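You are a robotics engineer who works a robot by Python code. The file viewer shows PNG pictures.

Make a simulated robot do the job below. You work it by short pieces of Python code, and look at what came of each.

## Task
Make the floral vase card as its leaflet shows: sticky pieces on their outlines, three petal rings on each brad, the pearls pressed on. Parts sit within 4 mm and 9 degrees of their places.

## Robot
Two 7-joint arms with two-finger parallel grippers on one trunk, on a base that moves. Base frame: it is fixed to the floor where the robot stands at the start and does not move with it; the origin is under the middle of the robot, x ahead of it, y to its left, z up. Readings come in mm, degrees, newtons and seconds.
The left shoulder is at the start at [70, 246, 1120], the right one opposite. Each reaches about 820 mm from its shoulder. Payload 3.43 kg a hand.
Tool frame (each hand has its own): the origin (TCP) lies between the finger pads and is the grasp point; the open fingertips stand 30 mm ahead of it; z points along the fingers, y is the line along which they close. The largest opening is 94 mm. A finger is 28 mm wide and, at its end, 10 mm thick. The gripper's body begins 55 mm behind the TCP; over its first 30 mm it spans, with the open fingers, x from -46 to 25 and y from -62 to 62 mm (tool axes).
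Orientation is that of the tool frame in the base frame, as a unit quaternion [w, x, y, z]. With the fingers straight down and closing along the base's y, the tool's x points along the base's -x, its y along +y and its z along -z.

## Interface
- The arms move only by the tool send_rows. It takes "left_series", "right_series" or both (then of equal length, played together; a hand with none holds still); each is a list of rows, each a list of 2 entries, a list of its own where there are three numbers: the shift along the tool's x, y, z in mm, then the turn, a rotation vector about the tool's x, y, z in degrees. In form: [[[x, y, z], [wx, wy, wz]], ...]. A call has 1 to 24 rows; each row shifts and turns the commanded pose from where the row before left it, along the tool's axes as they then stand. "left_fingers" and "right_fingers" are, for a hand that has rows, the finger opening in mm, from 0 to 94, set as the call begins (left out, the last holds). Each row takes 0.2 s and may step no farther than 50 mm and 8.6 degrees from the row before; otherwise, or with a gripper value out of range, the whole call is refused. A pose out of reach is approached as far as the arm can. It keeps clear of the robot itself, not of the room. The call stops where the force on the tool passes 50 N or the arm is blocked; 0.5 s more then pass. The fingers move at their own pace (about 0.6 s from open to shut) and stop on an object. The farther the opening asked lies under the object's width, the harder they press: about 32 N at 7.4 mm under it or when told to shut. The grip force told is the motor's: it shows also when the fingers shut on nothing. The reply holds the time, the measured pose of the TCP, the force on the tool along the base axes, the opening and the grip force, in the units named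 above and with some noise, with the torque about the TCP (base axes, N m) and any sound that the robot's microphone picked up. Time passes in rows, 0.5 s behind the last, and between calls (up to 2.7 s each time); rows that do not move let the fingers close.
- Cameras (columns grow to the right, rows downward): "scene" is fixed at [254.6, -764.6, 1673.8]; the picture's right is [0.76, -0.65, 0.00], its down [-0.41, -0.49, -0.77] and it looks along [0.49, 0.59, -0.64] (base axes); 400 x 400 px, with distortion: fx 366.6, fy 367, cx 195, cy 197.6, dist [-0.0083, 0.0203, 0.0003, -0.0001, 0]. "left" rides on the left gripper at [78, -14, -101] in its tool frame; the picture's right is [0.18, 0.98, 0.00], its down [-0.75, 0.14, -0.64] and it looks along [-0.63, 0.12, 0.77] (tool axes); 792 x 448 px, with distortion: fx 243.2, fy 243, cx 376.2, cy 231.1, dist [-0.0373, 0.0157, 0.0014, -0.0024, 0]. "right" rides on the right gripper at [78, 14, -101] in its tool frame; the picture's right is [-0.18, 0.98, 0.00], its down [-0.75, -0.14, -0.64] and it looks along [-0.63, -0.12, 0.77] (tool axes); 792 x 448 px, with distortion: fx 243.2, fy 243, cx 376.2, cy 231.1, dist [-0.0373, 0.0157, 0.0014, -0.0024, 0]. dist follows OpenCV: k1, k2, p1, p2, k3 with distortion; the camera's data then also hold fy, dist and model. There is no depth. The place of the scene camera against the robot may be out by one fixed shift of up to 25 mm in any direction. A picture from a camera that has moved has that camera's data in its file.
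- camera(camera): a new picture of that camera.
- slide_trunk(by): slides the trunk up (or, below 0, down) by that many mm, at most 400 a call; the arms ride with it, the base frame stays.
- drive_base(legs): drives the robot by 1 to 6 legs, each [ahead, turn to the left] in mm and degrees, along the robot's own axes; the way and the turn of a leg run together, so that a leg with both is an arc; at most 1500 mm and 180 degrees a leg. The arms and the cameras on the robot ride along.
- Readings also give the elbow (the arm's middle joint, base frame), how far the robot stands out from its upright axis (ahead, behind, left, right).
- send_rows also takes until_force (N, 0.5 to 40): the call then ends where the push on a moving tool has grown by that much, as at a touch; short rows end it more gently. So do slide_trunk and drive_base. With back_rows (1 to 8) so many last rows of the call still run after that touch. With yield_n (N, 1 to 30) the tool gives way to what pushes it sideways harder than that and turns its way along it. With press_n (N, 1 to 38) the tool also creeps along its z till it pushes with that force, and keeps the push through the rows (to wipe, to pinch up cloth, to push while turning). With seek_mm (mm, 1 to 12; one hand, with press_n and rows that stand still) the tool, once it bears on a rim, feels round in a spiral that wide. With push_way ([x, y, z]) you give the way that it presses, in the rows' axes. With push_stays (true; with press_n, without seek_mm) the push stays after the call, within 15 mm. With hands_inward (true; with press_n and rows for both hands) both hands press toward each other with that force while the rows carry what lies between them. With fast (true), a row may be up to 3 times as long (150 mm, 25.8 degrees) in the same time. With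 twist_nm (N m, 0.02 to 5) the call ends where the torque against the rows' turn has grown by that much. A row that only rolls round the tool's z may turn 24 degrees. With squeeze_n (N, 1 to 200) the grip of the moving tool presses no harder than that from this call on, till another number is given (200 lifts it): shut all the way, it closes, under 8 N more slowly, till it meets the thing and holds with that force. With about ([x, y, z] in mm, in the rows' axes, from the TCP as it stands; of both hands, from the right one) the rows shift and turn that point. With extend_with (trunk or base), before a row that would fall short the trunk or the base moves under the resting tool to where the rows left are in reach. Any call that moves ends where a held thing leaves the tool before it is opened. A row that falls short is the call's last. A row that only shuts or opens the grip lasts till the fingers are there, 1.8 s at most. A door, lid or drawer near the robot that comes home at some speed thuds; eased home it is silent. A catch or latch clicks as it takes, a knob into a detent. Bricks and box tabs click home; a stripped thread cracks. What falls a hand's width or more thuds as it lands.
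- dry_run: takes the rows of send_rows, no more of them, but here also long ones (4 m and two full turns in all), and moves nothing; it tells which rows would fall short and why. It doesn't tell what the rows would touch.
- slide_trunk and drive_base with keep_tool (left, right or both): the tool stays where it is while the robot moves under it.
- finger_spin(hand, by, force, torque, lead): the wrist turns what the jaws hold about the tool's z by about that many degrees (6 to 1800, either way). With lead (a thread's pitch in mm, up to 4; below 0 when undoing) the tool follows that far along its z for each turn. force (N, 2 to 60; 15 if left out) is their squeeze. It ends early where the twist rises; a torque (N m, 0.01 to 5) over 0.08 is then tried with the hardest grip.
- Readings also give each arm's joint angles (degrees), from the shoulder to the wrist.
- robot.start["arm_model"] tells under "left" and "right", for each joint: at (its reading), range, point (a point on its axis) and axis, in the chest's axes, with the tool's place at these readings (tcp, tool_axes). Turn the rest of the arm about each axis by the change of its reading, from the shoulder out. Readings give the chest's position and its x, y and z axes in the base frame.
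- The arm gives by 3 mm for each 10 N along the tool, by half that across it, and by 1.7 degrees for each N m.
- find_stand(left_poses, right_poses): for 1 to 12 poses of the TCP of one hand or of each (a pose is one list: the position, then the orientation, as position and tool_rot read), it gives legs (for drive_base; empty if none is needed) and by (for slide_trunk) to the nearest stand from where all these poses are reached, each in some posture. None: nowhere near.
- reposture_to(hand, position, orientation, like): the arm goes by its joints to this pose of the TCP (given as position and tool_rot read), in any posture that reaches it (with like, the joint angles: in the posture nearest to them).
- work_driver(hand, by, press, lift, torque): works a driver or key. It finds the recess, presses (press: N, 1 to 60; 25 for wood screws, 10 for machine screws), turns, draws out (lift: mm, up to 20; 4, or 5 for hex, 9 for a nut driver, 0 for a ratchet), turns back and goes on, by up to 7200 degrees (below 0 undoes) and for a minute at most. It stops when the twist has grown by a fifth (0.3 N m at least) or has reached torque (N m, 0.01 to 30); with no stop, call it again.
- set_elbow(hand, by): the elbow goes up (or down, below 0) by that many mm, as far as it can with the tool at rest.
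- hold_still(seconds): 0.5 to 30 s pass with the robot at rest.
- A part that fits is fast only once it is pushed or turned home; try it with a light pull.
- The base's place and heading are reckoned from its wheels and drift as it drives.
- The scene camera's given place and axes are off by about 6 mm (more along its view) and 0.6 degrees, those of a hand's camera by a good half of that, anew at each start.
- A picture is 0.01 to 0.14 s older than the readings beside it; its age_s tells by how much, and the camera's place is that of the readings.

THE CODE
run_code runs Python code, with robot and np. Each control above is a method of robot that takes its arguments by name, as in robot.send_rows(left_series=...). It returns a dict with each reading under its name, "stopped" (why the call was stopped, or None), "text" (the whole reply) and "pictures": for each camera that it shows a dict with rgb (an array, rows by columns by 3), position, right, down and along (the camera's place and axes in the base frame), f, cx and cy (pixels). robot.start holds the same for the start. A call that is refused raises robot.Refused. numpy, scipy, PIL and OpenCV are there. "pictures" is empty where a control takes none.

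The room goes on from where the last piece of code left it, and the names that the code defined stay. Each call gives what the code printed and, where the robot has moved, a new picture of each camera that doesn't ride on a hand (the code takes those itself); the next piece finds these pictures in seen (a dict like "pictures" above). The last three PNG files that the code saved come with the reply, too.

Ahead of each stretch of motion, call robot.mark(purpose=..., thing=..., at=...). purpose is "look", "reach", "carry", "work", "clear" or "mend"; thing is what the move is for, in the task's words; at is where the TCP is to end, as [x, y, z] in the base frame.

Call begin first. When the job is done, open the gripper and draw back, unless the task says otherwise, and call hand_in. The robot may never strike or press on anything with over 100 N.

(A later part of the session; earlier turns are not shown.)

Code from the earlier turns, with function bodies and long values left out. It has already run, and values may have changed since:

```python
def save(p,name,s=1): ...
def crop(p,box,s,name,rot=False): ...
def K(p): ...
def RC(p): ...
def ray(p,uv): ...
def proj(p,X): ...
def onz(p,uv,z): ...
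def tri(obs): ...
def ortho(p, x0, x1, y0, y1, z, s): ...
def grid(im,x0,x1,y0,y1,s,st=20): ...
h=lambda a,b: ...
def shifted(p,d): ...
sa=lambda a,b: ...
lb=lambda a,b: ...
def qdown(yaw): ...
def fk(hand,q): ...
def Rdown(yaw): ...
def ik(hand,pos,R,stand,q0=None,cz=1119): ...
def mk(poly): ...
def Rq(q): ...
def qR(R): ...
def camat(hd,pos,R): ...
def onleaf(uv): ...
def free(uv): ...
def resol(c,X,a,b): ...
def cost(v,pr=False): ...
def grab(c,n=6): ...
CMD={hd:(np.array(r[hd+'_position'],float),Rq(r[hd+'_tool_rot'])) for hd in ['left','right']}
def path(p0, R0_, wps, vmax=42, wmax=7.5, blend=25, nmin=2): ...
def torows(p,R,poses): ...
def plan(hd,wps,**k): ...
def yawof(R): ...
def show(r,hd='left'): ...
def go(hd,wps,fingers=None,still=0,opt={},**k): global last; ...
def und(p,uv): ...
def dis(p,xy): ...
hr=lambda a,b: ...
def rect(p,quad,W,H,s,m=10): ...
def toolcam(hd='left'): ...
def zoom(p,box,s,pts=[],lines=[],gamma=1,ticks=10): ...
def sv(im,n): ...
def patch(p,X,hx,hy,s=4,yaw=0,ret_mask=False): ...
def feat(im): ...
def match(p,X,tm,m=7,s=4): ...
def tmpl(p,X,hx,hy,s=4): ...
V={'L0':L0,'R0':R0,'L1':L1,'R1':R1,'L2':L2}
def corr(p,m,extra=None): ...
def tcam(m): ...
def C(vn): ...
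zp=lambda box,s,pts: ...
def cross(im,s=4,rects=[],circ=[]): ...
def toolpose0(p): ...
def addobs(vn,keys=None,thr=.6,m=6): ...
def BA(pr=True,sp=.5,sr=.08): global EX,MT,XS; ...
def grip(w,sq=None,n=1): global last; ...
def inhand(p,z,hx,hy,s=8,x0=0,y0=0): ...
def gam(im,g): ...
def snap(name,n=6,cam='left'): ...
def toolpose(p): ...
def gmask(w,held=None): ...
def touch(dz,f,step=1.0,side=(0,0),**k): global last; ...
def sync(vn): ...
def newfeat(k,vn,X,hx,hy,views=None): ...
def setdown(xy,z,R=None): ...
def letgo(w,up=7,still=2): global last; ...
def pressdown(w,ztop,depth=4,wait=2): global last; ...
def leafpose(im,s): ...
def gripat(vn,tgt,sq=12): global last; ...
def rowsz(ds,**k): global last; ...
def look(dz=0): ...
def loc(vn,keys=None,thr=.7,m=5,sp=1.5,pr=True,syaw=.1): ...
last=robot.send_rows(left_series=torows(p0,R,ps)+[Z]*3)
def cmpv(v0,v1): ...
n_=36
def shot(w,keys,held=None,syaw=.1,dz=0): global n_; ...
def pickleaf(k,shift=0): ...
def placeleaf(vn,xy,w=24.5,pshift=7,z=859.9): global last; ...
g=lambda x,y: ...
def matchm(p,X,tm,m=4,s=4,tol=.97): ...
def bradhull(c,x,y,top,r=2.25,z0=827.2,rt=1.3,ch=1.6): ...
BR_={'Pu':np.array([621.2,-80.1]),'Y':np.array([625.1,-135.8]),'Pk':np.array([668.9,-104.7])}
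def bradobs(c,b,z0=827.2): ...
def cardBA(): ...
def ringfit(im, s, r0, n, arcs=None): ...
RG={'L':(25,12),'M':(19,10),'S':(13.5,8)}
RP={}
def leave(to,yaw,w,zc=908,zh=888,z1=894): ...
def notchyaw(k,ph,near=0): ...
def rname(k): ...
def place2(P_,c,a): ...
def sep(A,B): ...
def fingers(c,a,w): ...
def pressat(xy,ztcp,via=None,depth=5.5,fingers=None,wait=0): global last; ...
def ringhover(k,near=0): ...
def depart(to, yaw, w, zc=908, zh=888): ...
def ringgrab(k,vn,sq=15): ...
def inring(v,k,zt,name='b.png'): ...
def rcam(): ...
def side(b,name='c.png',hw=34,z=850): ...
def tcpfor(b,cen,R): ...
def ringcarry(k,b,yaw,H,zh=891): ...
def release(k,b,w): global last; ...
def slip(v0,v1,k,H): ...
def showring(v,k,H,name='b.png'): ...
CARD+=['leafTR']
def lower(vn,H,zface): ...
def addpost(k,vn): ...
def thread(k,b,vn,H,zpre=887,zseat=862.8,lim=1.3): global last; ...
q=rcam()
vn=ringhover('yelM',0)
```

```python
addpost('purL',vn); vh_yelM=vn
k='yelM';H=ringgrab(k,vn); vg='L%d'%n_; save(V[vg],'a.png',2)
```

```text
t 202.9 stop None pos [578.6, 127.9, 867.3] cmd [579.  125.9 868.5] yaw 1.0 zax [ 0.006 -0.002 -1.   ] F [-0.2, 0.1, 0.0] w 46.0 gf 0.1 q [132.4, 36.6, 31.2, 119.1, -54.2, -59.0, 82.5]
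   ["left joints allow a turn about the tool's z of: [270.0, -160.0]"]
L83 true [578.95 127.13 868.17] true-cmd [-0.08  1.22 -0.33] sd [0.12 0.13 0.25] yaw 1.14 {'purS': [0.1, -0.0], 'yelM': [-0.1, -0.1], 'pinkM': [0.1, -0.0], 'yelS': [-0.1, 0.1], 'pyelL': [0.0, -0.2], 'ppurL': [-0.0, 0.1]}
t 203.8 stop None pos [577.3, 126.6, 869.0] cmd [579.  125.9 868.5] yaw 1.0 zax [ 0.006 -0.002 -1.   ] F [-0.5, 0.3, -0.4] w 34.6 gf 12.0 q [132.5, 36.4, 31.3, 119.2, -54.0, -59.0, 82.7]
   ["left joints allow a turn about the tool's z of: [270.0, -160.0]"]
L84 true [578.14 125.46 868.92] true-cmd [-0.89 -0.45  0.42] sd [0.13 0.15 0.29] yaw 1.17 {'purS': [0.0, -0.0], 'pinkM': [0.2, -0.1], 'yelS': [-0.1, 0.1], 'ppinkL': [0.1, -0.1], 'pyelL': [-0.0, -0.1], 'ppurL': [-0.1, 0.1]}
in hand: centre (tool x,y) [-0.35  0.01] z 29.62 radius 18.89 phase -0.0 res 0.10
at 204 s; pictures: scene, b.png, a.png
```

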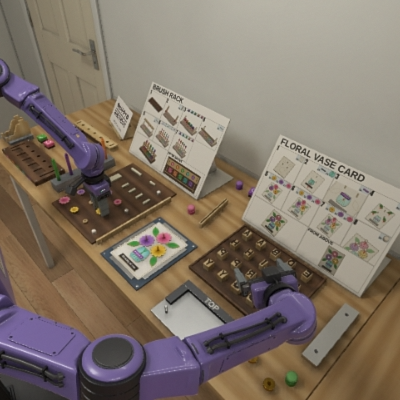

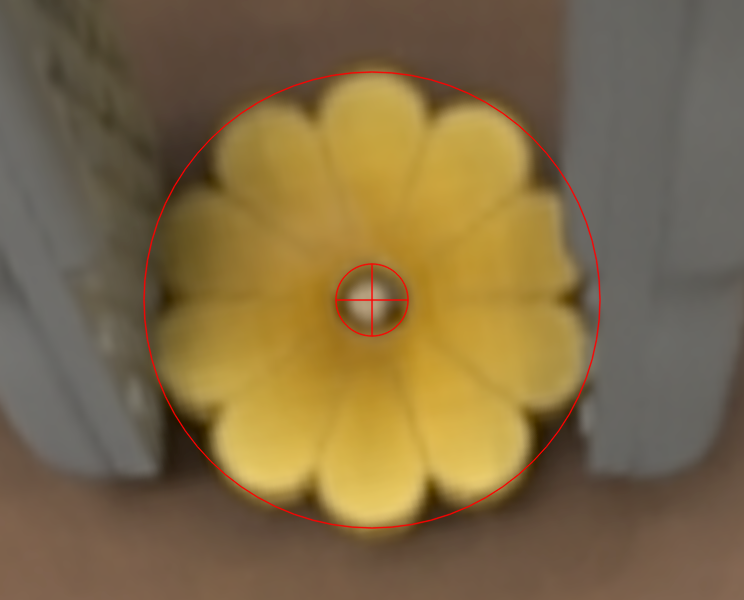

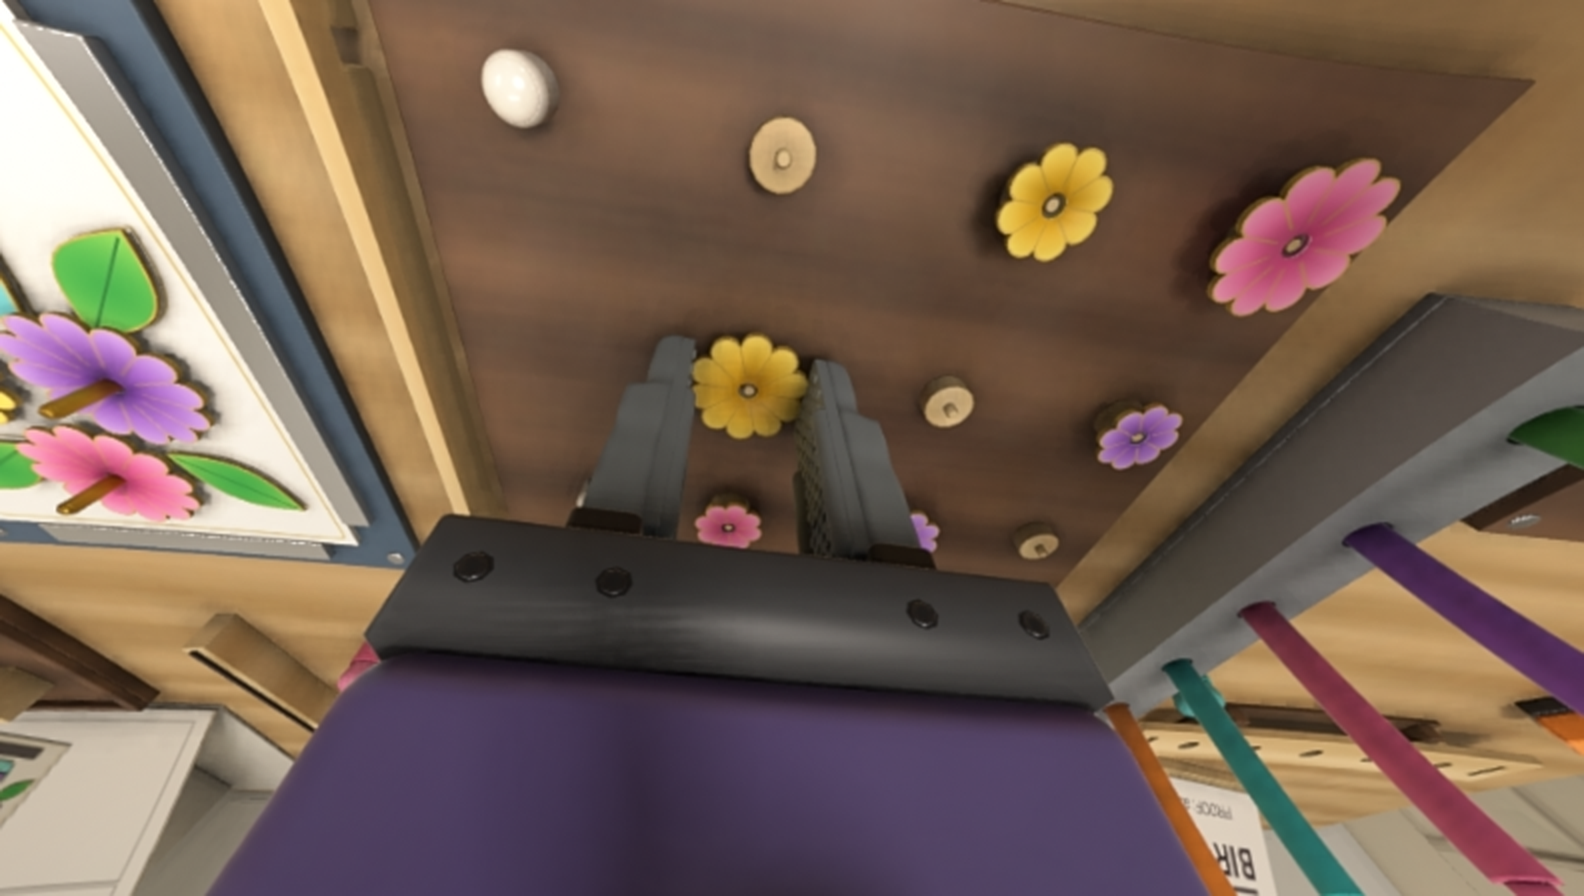

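```python
sync(vg); vn=ringcarry(k,'Y',3.8,H,zh=889); slip(vg,vn,k,H); showring(vn,k,H)
```

```text
t 206.1 stop None pos [622.9, -135.1, 890.0] cmd [ 624.1 -135.4  889. ] yaw 3.8 zax [ 0.002 -0.002 -1.   ] F [-0.6, 0.7, 0.3] w 34.5 gf 15.6 q [115.3, -6.5, 49.2, 73.1, -27.9, -72.4, 90.6]
   ["left joints allow a turn about the tool's z of: [290.0, -90.0]"]
L85 true [ 623.37 -136.12  889.67] true-cmd [-0.74 -0.7   0.67] sd [0.15 0.21 0.38] yaw 3.83 {'kBL': [0.2, -0.1], 'banC': [-0.1, 0.2], 'bandC': [-0.2, 0.1], 'vC': [-0.1, 0.0], 'vB': [-0.1, -0.2], 'leafLL': [-0.2, 0.2], 'leafLR': [0.6, -0.1]}
slip (tool x,y) 1.0 -0.25 ncc 0.47
at 206 s; pictures: scene, c.png, a.png, b.png
```

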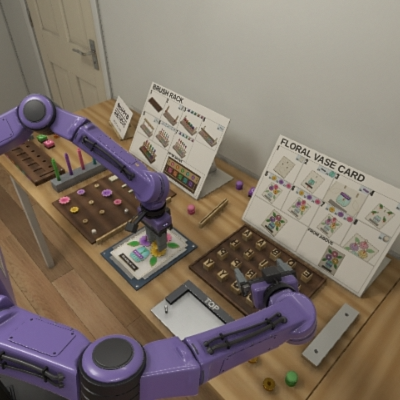

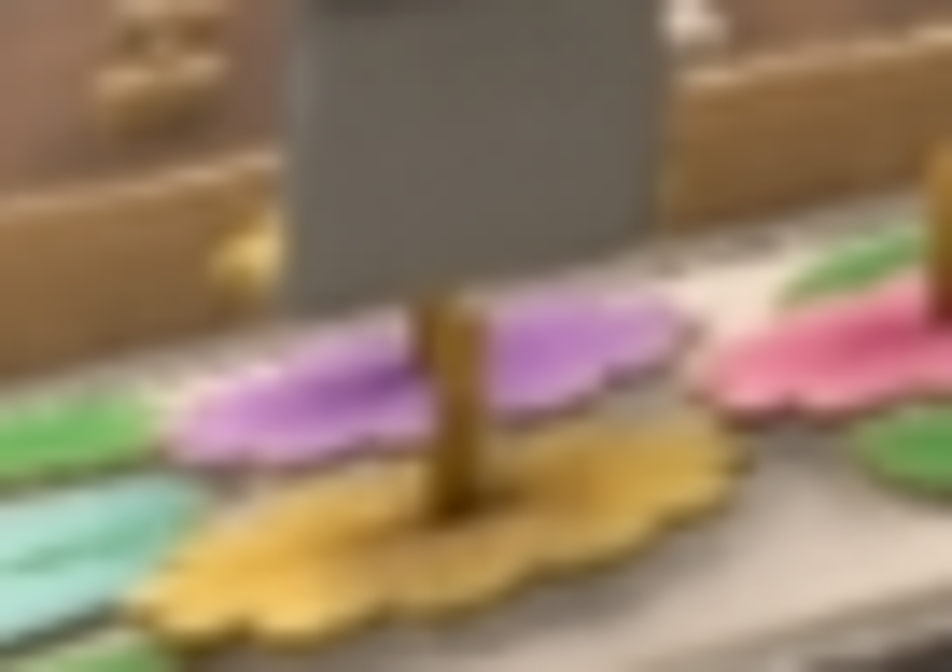

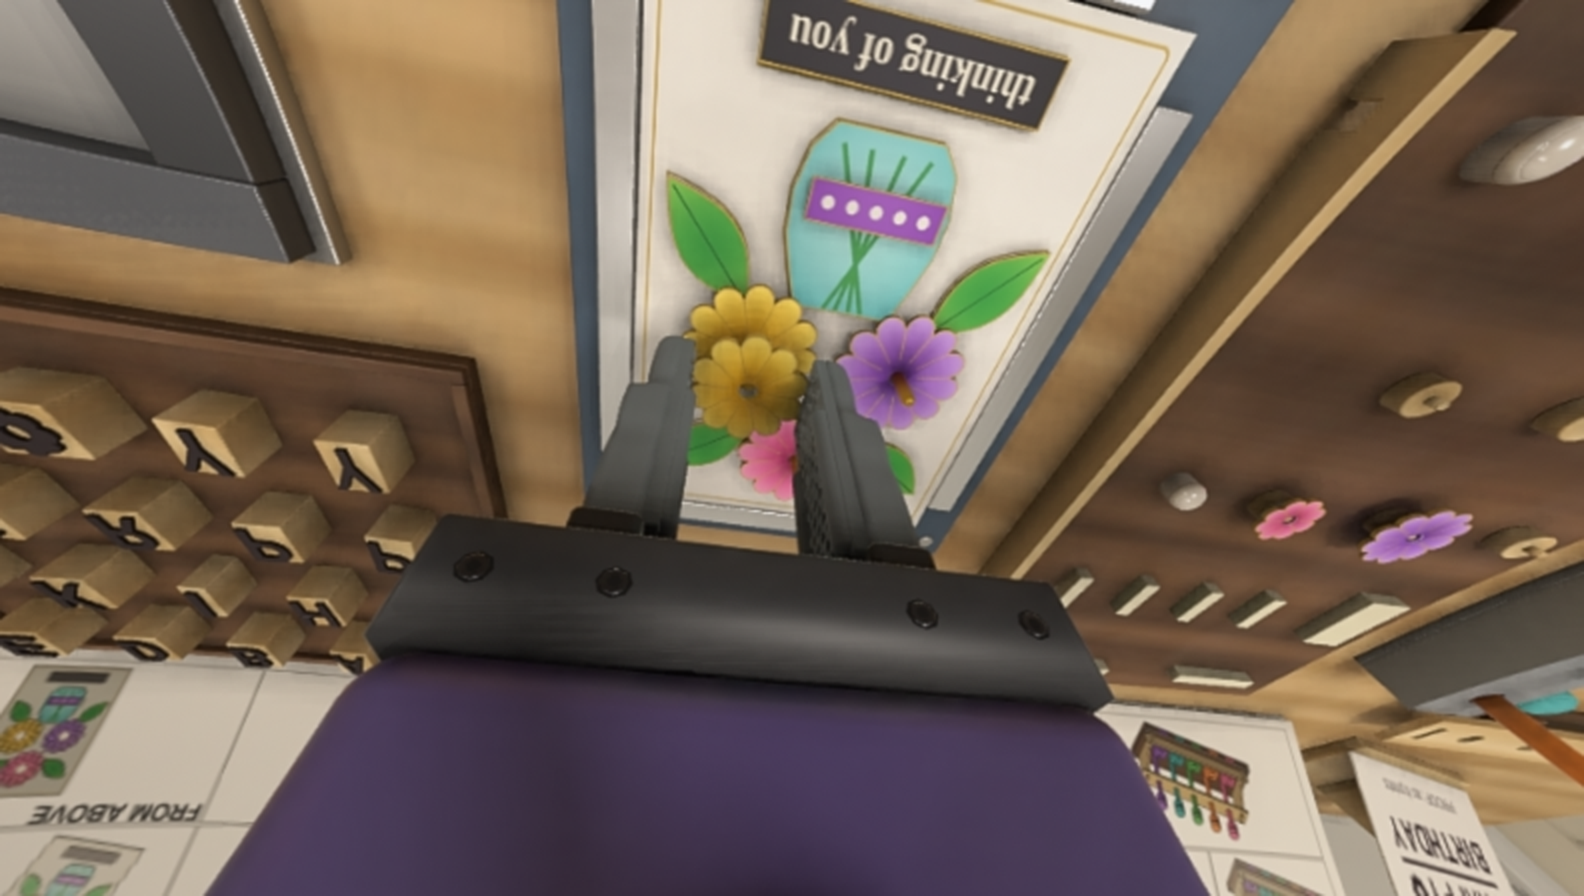

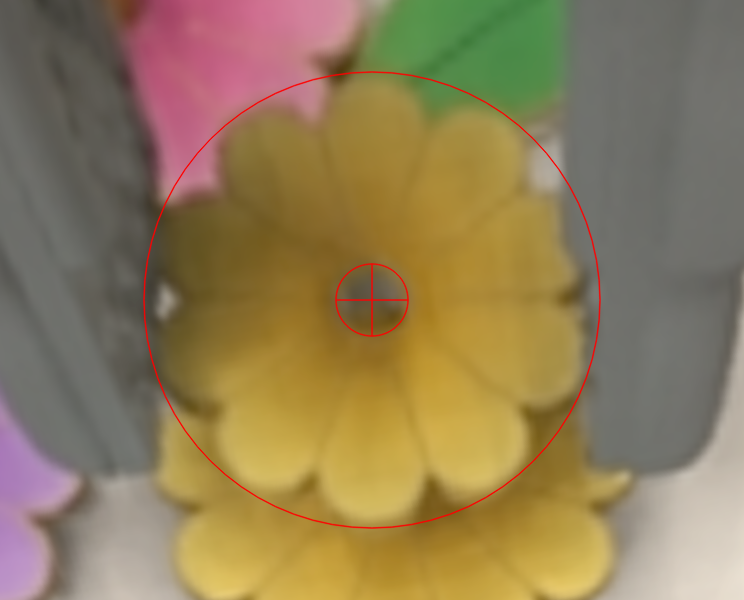

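```python
vn=thread(k,'Y',vn,H,zseat=837.2+H[1]+.8)
```

```text
miss [0.74 0.7 ]
t 207.9 stop stopped in row 7 (left hand): the force on the tool changed by as much as was asked; the commanded pose now lies on the row's line, as far along as the tool got pos [625.4, -134.8, 882.9] cmd [ 624.1 -135.4  882.9] yaw 3.8 zax [ 0.002 -0.002 -1.   ] F [-0.9, -0.2, -0.4] w 34.5 gf 15.6 q [113.8, -6.0, 49.9, 72.7, -29.8, -72.5, 91.1]
   ["left joints allow a turn about the tool's z of: [290.0, -90.0]", "stopped in row 7 (left hand): the force on the tool changed by as much as was asked; the commanded pose now lies on the row's line, as far along as the tool got"]
L86 true [ 624.84 -135.16  883.16] true-cmd [0.72 0.26 0.26] sd [0.17 0.22 0.53] yaw 3.80 {'bandC': [-0.3, 0.2], 'vC': [-0.2, 0.2], 'vB': [-0.1, -0.1], 'leafLL': [0.5, -0.0], 'leafLR': [0.3, -0.3]}
hole-brad [0.77 0.27] ring face z 853.5
at 208 s; pictures: scene, b.png, c.png
```

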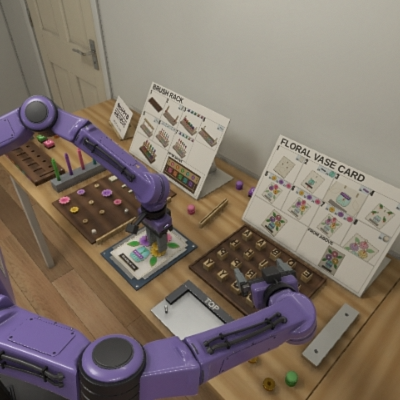

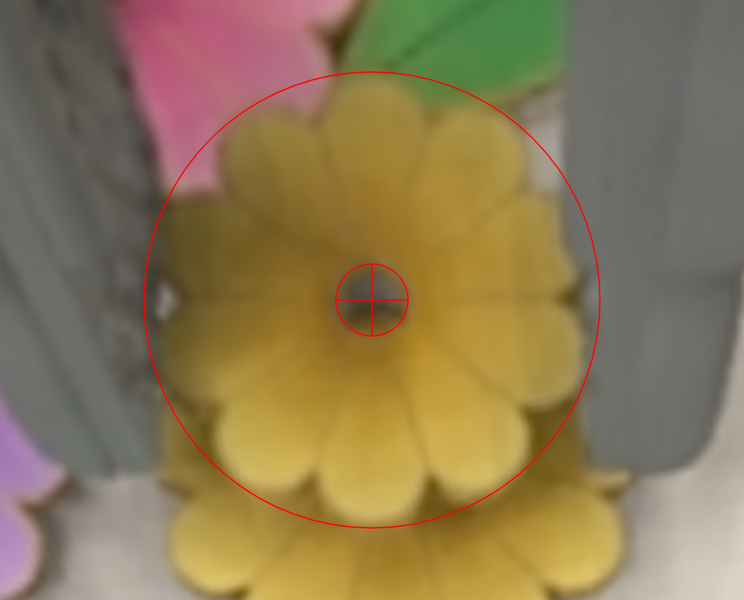

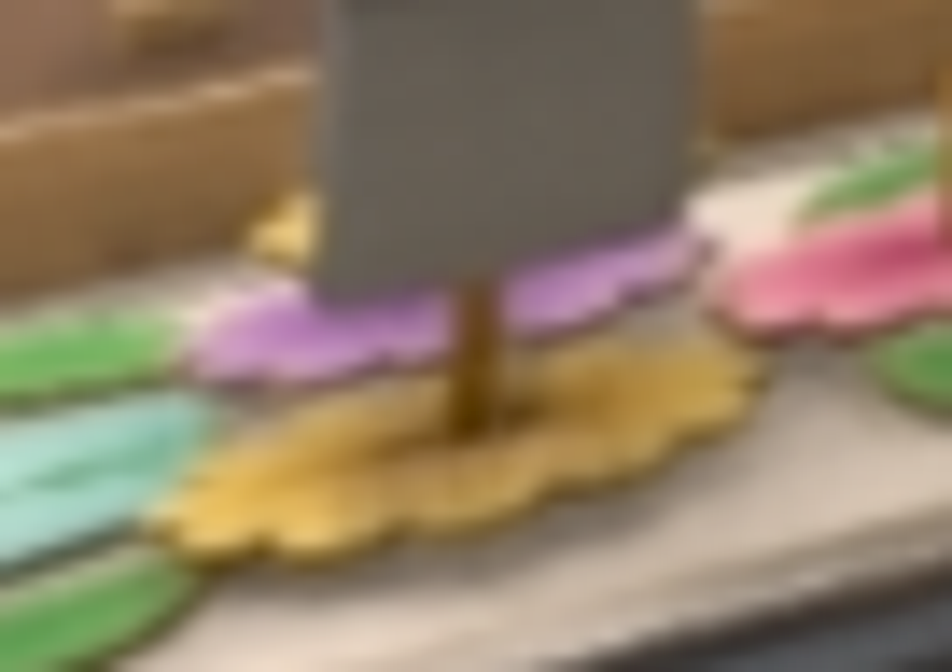

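```python
def goon(k,b,vn,H,zseat,f=3.5,gain=.8):
    global last
    r0,n=RG[k[-1]]
    c=sync(vn);p,R=CMD['left'];xy=tcpfor(BR_[b],H[0],c['R']);xy=p[:2]+gain*(xy-p[:2])
    zs=[p[2]-.2,p[2]-1.4,p[2]-3];zs+=list(np.linspace(zs[-1],zseat,max(2,int(np.ceil((zs[-1]-zseat)/3.5))+1))[1:])
    ps=[(np.r_[xy,z],R) for z in zs]
    last=robot.send_rows(left_series=torows(p,R,ps),until_force=f);CMD['left']=ps[-1]
    if last['stopped']: CMD['left']=(np.r_[xy,last['left_position'][2]],R)
    show(last)
    vn=shot(2*r0-2,CARD,(r0+3,r0),syaw=.5);c=C(vn);print('hole-brad',((c['t']+c['R']@np.r_[H[0],H[1]])[:2]-BR_[b]).round(2),'ring face z %.1f'%(c['t'][2]-H[1]))
    showring(vn,k,H);side(BR_[b],z=842)
    return vn
vn=goon(k,'Y',vn,H,837.2+H[1]+.8)
```

```text
t 209.8 stop None pos [624.3, -132.8, 868.7] cmd [ 624.3 -135.4  867.6] yaw 3.8 zax [ 0.002 -0.002 -1.   ] F [-0.1, 0.9, -0.5] w 34.5 gf 15.0 q [112.5, -6.6, 48.8, 72.6, -30.8, -70.6, 90.6]
   ["left joints allow a turn about the tool's z of: [290.0, -90.0]"]
L87 true [ 624.09 -134.81  868.47] true-cmd [-0.17  0.56  0.84] sd [0.14 0.19 0.43] yaw 3.72 {'bandC': [-0.3, 0.1], 'vC': [-0.1, 0.2], 'vB': [-0.1, -0.2], 'leafLL': [0.3, 0.1], 'leafLR': [0.3, -0.2]}
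hole-brad [0.03 0.62] ring face z 838.8
at 210 s; pictures: scene, b.png, c.png
```

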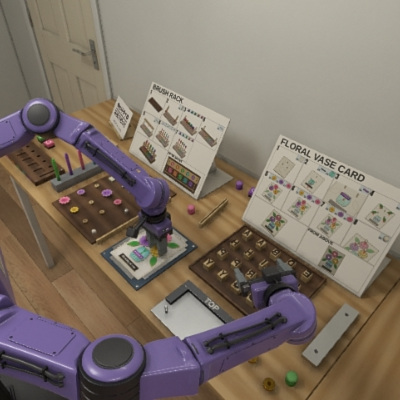

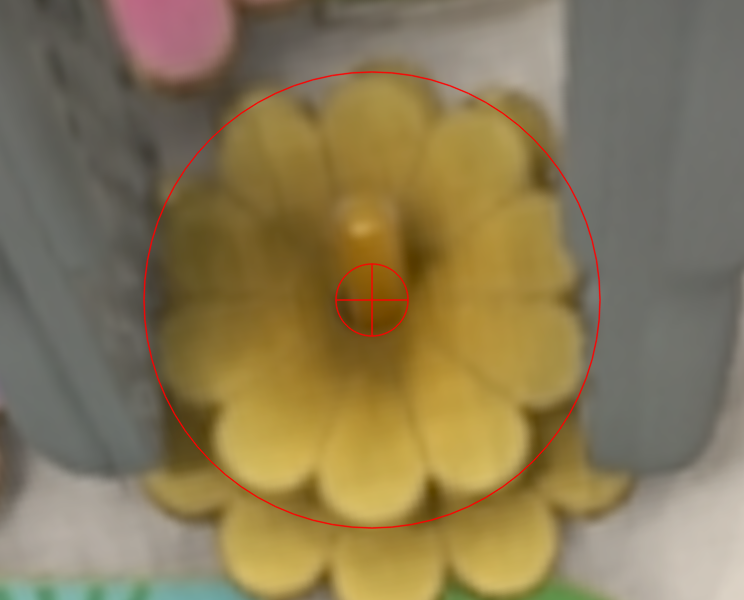

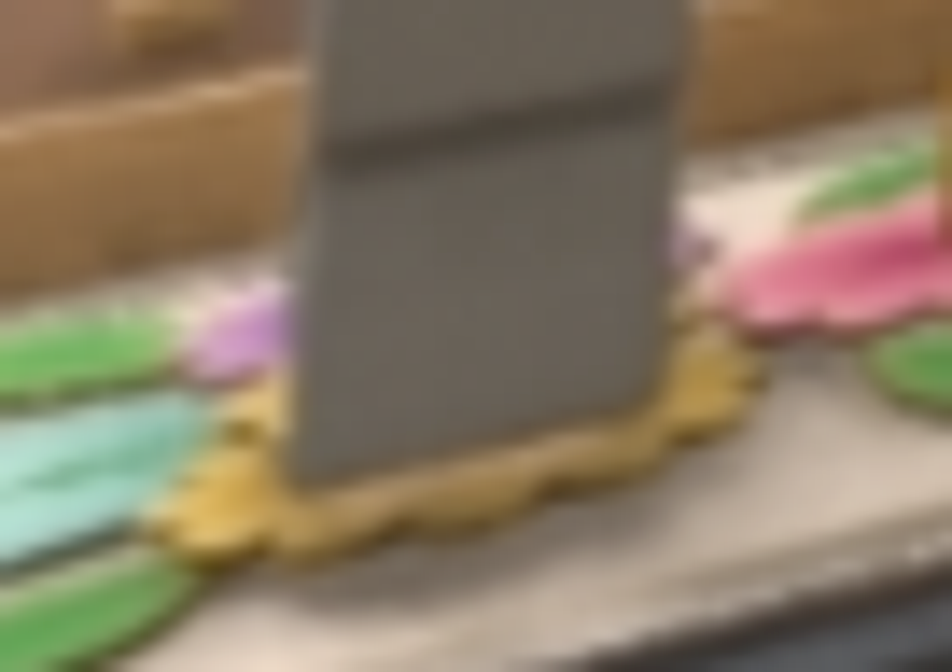

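```python
lower(vn,H,837.6); vn=release(k,'Y',46); side(BR_['Y'],z=842,name='c.png')
sync(vn); k='purM'; vn=ringhover(k,0)
```

```text
t 210.2 stop None pos [624.3, -134.4, 867.1] cmd [ 624.1 -134.8  867.2] yaw 3.8 zax [ 0.002 -0.002 -1.   ] F [0.0, 0.3, -0.5] w 34.5 gf 15.6 q [112.4, -6.7, 48.7, 72.4, -30.9, -70.5, 90.6]
   ["left joints allow a turn about the tool's z of: [290.0, -90.0]"]
t 210.7 stop None pos [624.5, -134.6, 866.8] cmd [ 624.1 -134.8  867.2] yaw 3.8 zax [ 0.002 -0.002 -1.   ] F [-0.5, 0.1, 0.0] w 45.5 gf 0.1 q [112.3, -6.8, 48.7, 72.3, -30.8, -70.5, 90.6]
   ["left joints allow a turn about the tool's z of: [290.0, -90.0]"]
L88 true [ 624.64 -135.26  867.01] true-cmd [ 0.55 -0.46 -0.21] sd [0.14 0.2  0.43] yaw 3.75 {'bandC': [-0.3, 0.1], 'vC': [-0.1, 0.1], 'vB': [-0.1, -0.3], 'leafLL': [0.2, 0.2], 'leafLR': [0.3, -0.1]}
on brad: offset [0.64 0.19] radius 18.72 phase -0.6
t 213.5 stop None pos [637.7, 199.9, 891.2] cmd [638.1 198.  890. ] yaw -16.3 zax [ 0.006 -0.001 -1.   ] F [0.2, -1.1, -0.3] w 45.5 gf 0.2 q [130.3, 49.9, 34.4, 109.0, -51.5, -73.0, 53.9]
   ["left joints allow a turn about the tool's z of: [240.0, -190.0]"]
L89 true [637.67 198.91 890.12] true-cmd [-0.4   0.91  0.12] sd [0.15 0.17 0.36] yaw -16.35 {'purM': [0.3, 0.0], 'purS': [0.0, 0.1], 'ppinkL': [-0.2, -0.1], 'pyelL': [-0.1, 0.0]}
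ring (array([-0.25811701, -0.26625379]), np.float64(19.06818815252578), np.float64(0.4834098853892854), 0.08977128116507238, np.float64(5.243428397989143))
(array([637.74253588, 197.81951241, 839.3       ]), np.float64(-15.843450639843773)) yaw -16.32686052523306 -15.84345063984378
at 213 s; pictures: scene, d.png, c.png, a.png
```

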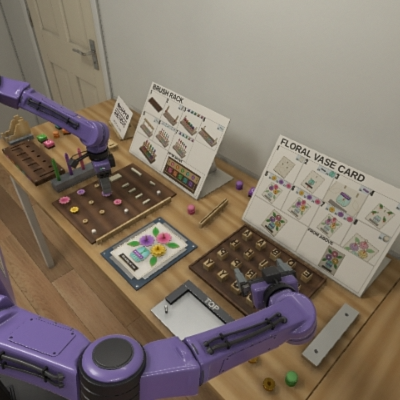

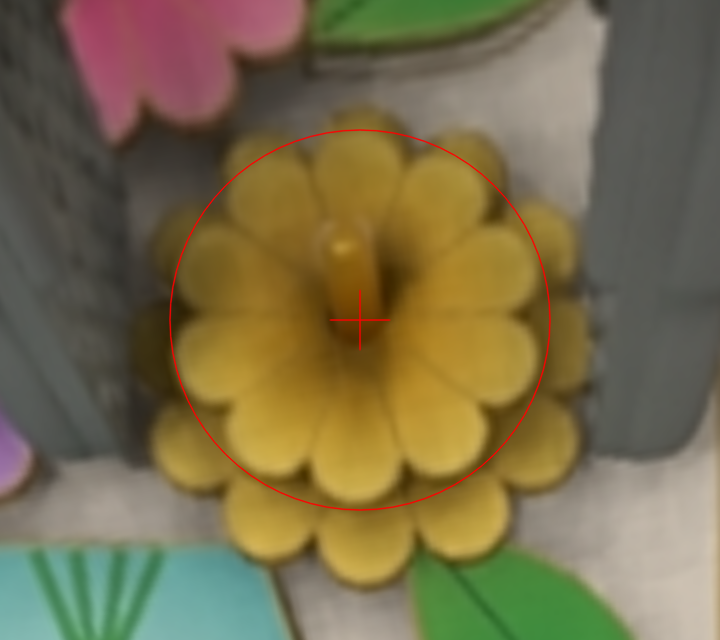

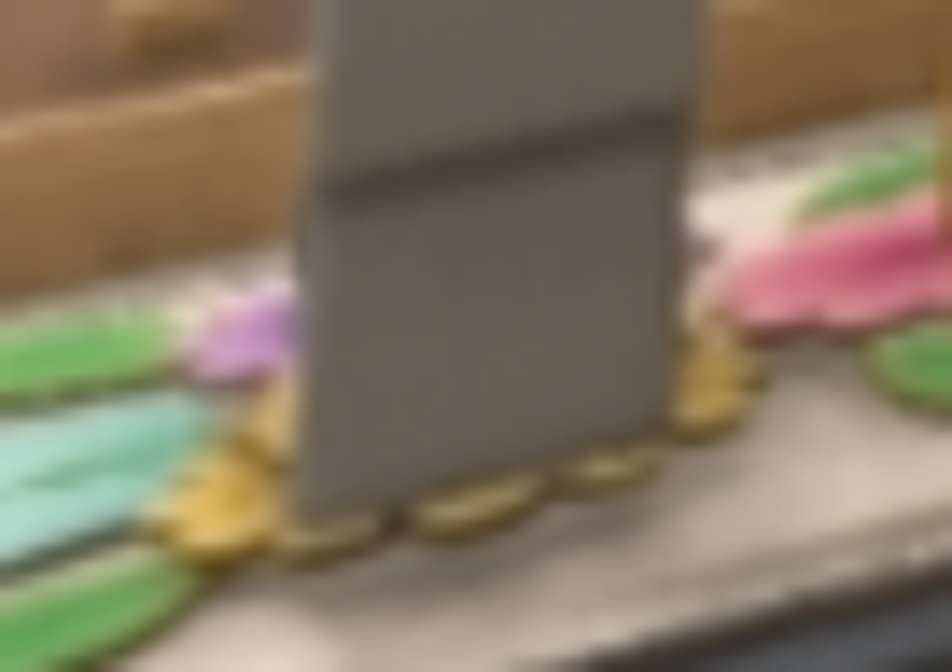

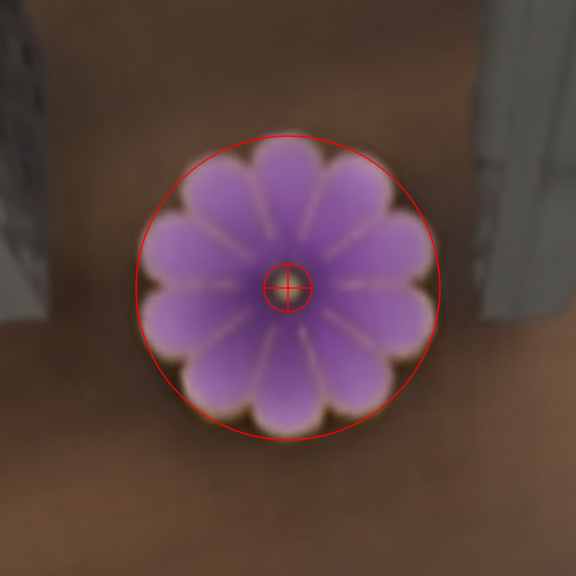

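```python
addpost('yelM',vn); vh_purM=vn
H=ringgrab(k,vn); vg='L%d'%n_; showring(vg,k,H,'d.png')
assert 32<last['left_gripper_width']<37 and np.linalg.norm(H[0])<1.6
sync(vg); vn=ringcarry(k,'Pu',3.8,H,zh=889); slip(vg,vn,k,H); showring(vn,k,H); showring(vg,k,H,'d.png')
```

```text
t 214.7 stop None pos [636.8, 198.7, 868.7] cmd [637.7 197.8 868.5] yaw -15.8 zax [ 0.005  0.003 -1.   ] F [0.4, 0.5, 0.4] w 45.5 gf 0.0 q [127.7, 48.7, 33.7, 108.5, -53.9, -69.5, 54.2]
   ["left joints allow a turn about the tool's z of: [240.0, -200.0]"]
L90 true [637.27 197.66 868.97] true-cmd [-0.47 -0.16  0.47] sd [0.1  0.13 0.22] yaw -15.78 {'purS': [0.1, 0.0], 'ppinkL': [-0.1, -0.1], 'pyelL': [-0.0, 0.1], 'pyelM': [0.1, 0.0]}
t 215.8 stop None pos [637.3, 198.5, 868.3] cmd [637.7 197.8 868.5] yaw -15.8 zax [ 0.005  0.003 -1.   ] F [-0.5, 0.1, 0.9] w 34.8 gf 12.4 q [127.6, 48.6, 33.7, 108.3, -53.9, -69.4, 54.1]
   ["left joints allow a turn about the tool's z of: [240.0, -200.0]"]
L91 true [637.74 197.47 868.61] true-cmd [-0.01 -0.35  0.11] sd [0.1  0.13 0.22] yaw -15.78 {'purS': [0.1, 0.0], 'ppinkL': [-0.1, -0.1], 'pyelL': [-0.1, 0.1], 'pyelM': [0.1, 0.0]}
in hand: centre (tool x,y) [ 0.06 -0.05] z 29.31 radius 19.26 phase -0.3 res 0.11
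t 218.4 stop None pos [621.9, -78.4, 890.2] cmd [620.9 -79.4 889. ] yaw 3.9 zax [ 0.004  0.    -1.   ] F [-0.1, 0.4, 0.1] w 34.8 gf 12.0 q [119.2, 2.7, 47.3, 85.3, -32.7, -67.8, 89.9]
   ["left joints allow a turn about the tool's z of: [290.0, -110.0]"]
L92 true [621.13 -80.05 889.7 ] true-cmd [ 0.25 -0.64  0.7 ] sd [0.15 0.15 0.36] yaw 4.03 {'bandC': [-0.1, 0.1], 'vC': [-0.1, 0.1], 'vB': [-0.0, -0.1], 'kTR': [0.2, -0.1], 'leafLL': [0.1, 0.1], 'leafLR': [-0.0, -0.2]}
slip (tool x,y) 0.375 -0.125 ncc 0.43
at 218 s; pictures: scene, a.png, b.png, d.png
```

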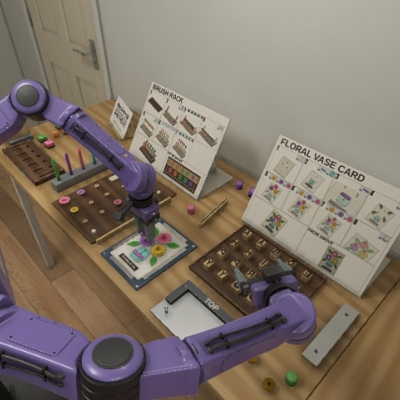

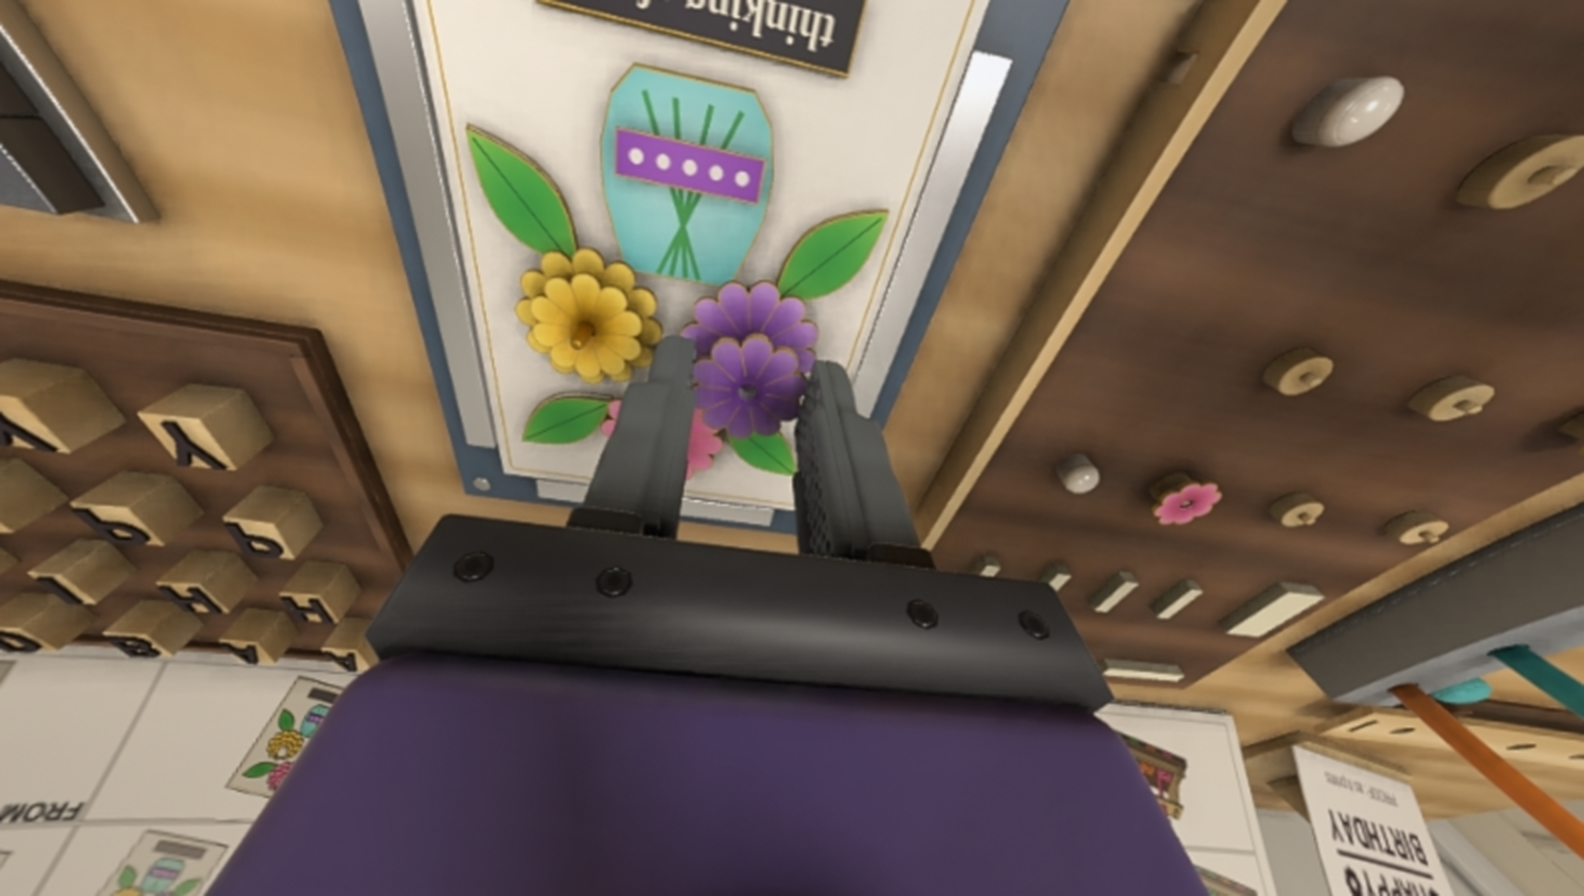

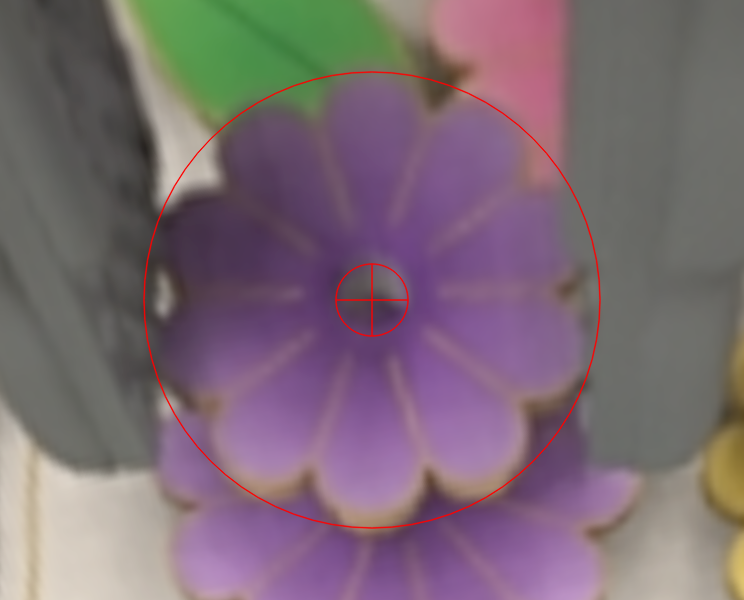

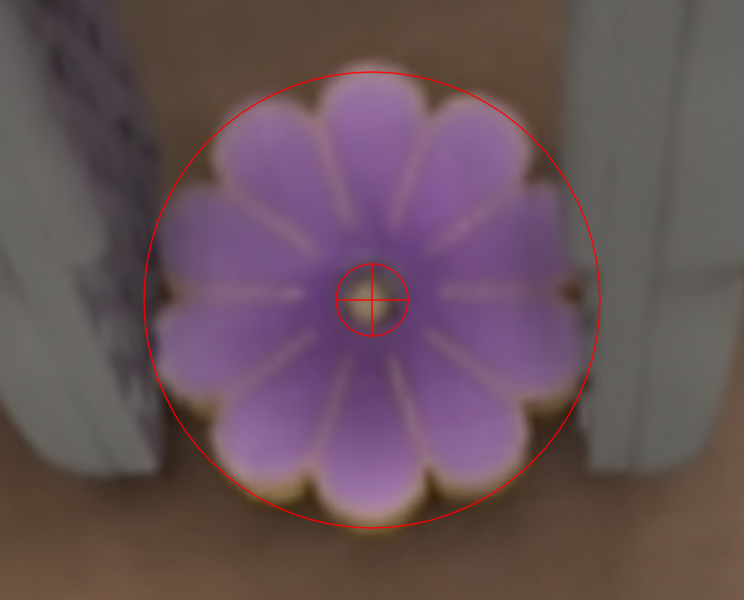

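```python
H=(np.array([-.42,-.03]),H[1],H[2]); vn=thread(k,'Pu',vn,H,zseat=837.2+H[1]+.4)
```

```text
miss [-0.73  0.58]
t 221.2 stop None pos [619.9, -79.8, 867.6] cmd [620.4 -79.5 866.9] yaw 3.9 zax [ 0.004  0.002 -1.   ] F [0.6, -0.8, 0.8] w 34.8 gf 12.7 q [116.6, 2.3, 46.7, 85.1, -35.5, -65.6, 90.2]
   ["left joints allow a turn about the tool's z of: [290.0, -110.0]"]
L93 true [620.04 -79.7  866.85] true-cmd [-0.36 -0.23 -0.07] sd [0.14 0.14 0.35] yaw 3.99 {'bandC': [-0.1, 0.1], 'vC': [-0.0, -0.1], 'vB': [-0.0, -0.1], 'leafLL': [0.0, 0.1], 'leafLR': [0.1, 0.0]}
hole-brad [-0.28 -0.18] ring face z 837.5
at 221 s; pictures: scene, b.png, c.png
```

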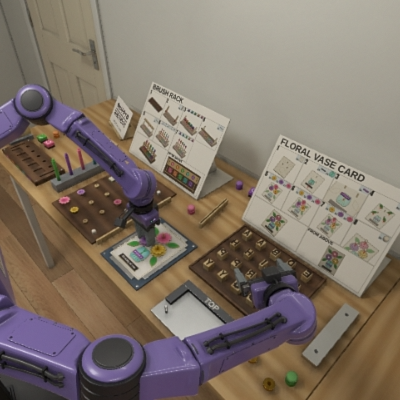

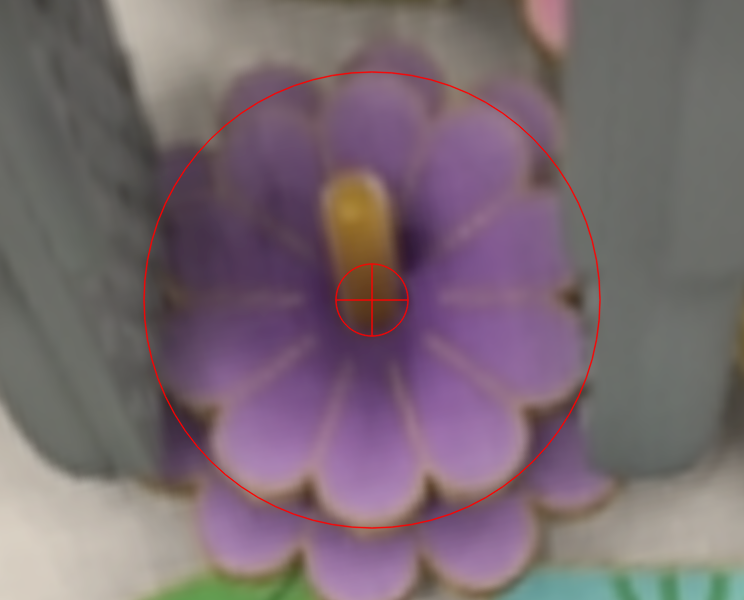

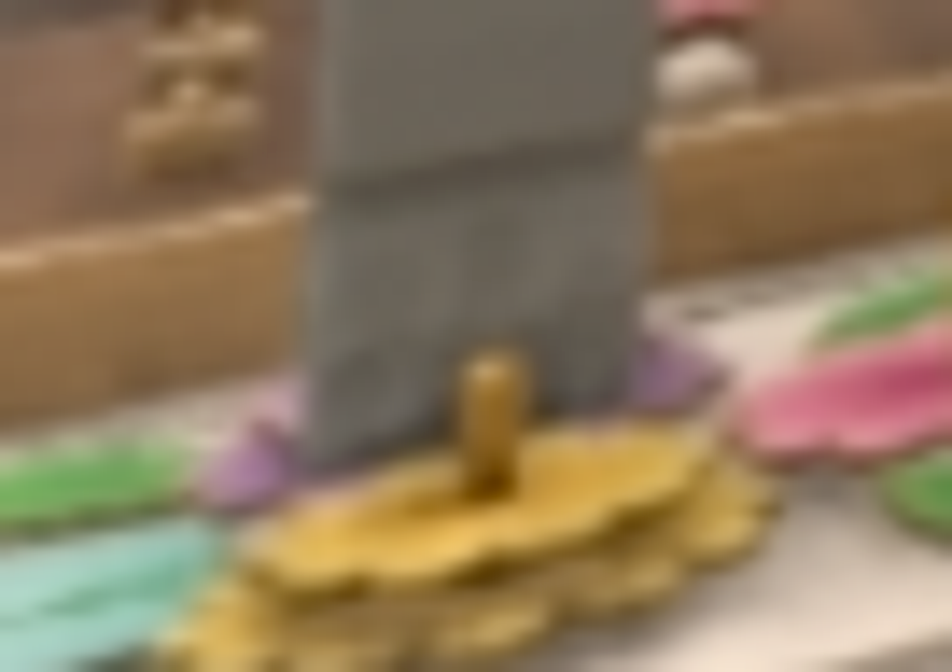

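```python
h=lambda u,v:np.array([(u+.5)/2-.5,(v+.5)/2-.5])
teal=tri([(C('L82'),h(1157,623)),(C('L84'),h(1180,668)),(C('L92'),h(1510,655))]);print('teal base',teal)
zb=teal[0][2]
for nm,uv in dict(green=(1468,375),purple=(1325,485),pink=(1228,565),teal=(1157,623),orange=(1105,668)).items(): print(nm,onz(C('L82'),h(*uv),zb).round(0))
print('rack corner',onz(C('L82'),h(1495,293),zb).round(0), onz(C('L82'),h(1375,262),820).round(0))
# height of the pink tip
b=onz(C('L82'),h(1228,565),zb)
for z in (920,940,960,980): print(z,proj(C('L82'),np.r_[b[:2],z])*2)
p,R=CMD['left'];X=RP['pinkM'][0];R1=Rdown(2.9)
ps=[(np.r_[p[:2],898],R),(np.r_[X[:2],905],R1),(np.r_[X[:2],868],R1)]
r=robot.dry_run(left_series=torows(p,R,ps));print(r['text'][:900])
```

```text
teal base (array([682.75779663, 366.59983057, 854.87178516]), [array([0.6, 0.6]), array([-0.7, -0.3]), array([-0. , -0.3])])
green [533. 354. 855.]
purple [582. 358. 855.]
pink [633. 362. 855.]
teal [682. 365. 855.]
orange [730. 370. 855.]
rack corner [511. 330. 855.] [511. 335. 820.]
920 [1372.06717554  714.21709867]
940 [1444.61052342  784.5171569 ]
960 [1548.92508716  880.0846171 ]
980 [1718.41061698 1025.95026561]
every row is in reach
at 221 s; pictures: scene
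```

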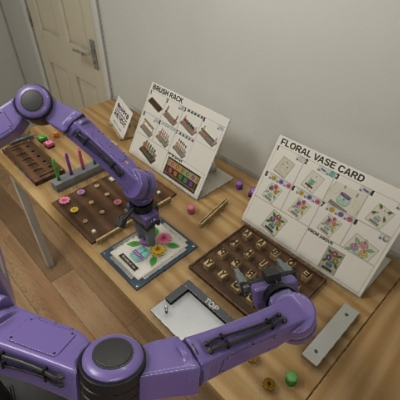

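```python
sync(vn); vn=release(k,'Pu',46)
sync(vn); k='pinkM'; vn=ringhover(k,0); save(V[vn],'b.png',2)
```

```text
t 221.7 stop None pos [620.0, -79.9, 867.3] cmd [620.  -79.7 866.8] yaw 3.9 zax [ 0.004  0.002 -1.   ] F [-0.4, -0.4, 0.2] w 45.7 gf 0.0 q [116.6, 2.2, 46.6, 85.0, -35.5, -65.6, 90.2]
   ["left joints allow a turn about the tool's z of: [290.0, -110.0]"]
L94 true [620.11 -79.89 866.59] true-cmd [ 0.08 -0.19 -0.26] sd [0.14 0.14 0.34] yaw 3.94 {'bandC': [-0.1, 0.1], 'vC': [0.0, -0.1], 'vB': [-0.0, -0.1], 'leafLL': [0.0, 0.1], 'leafLR': [0.0, 0.0]}
on brad: offset [-0.17 -0.26] radius 19.11 phase -0.6
t 225.3 stop None pos [505.4, 259.0, 890.0] cmd [505.8 257.  890. ] yaw 2.9 zax [ 0.    -0.004 -1.   ] F [0.4, -0.3, 0.1] w 45.7 gf 0.0 q [169.5, 49.3, -7.9, 137.8, -57.7, -56.3, 67.8]
   ["left joints allow a turn about the tool's z of: [240.0, -210.0]"]
L95 true [505.41 257.57 889.82] true-cmd [-0.43  0.53 -0.18] sd [0.24 0.18 0.33] yaw 2.89 {'purS': [0.1, 0.1], 'pinkM': [-0.1, 0.0], 'yelS': [0.1, 0.0], 'ppurL': [0.1, -0.0], 'pyelM': [-0.2, -0.1]}
ring (array([ 0.00668928, -0.05073755]), np.float64(19.098610506780663), np.float64(-0.1605516950182171), 0.08284734409855865, np.float64(5.196811564896164))
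(array([505.85294718, 256.9889558 , 839.3       ]), np.float64(2.775518783383415)) yaw 2.936070478401632 2.7755187833834185
at 225 s; pictures: scene, d.png, a.png, b.png
```

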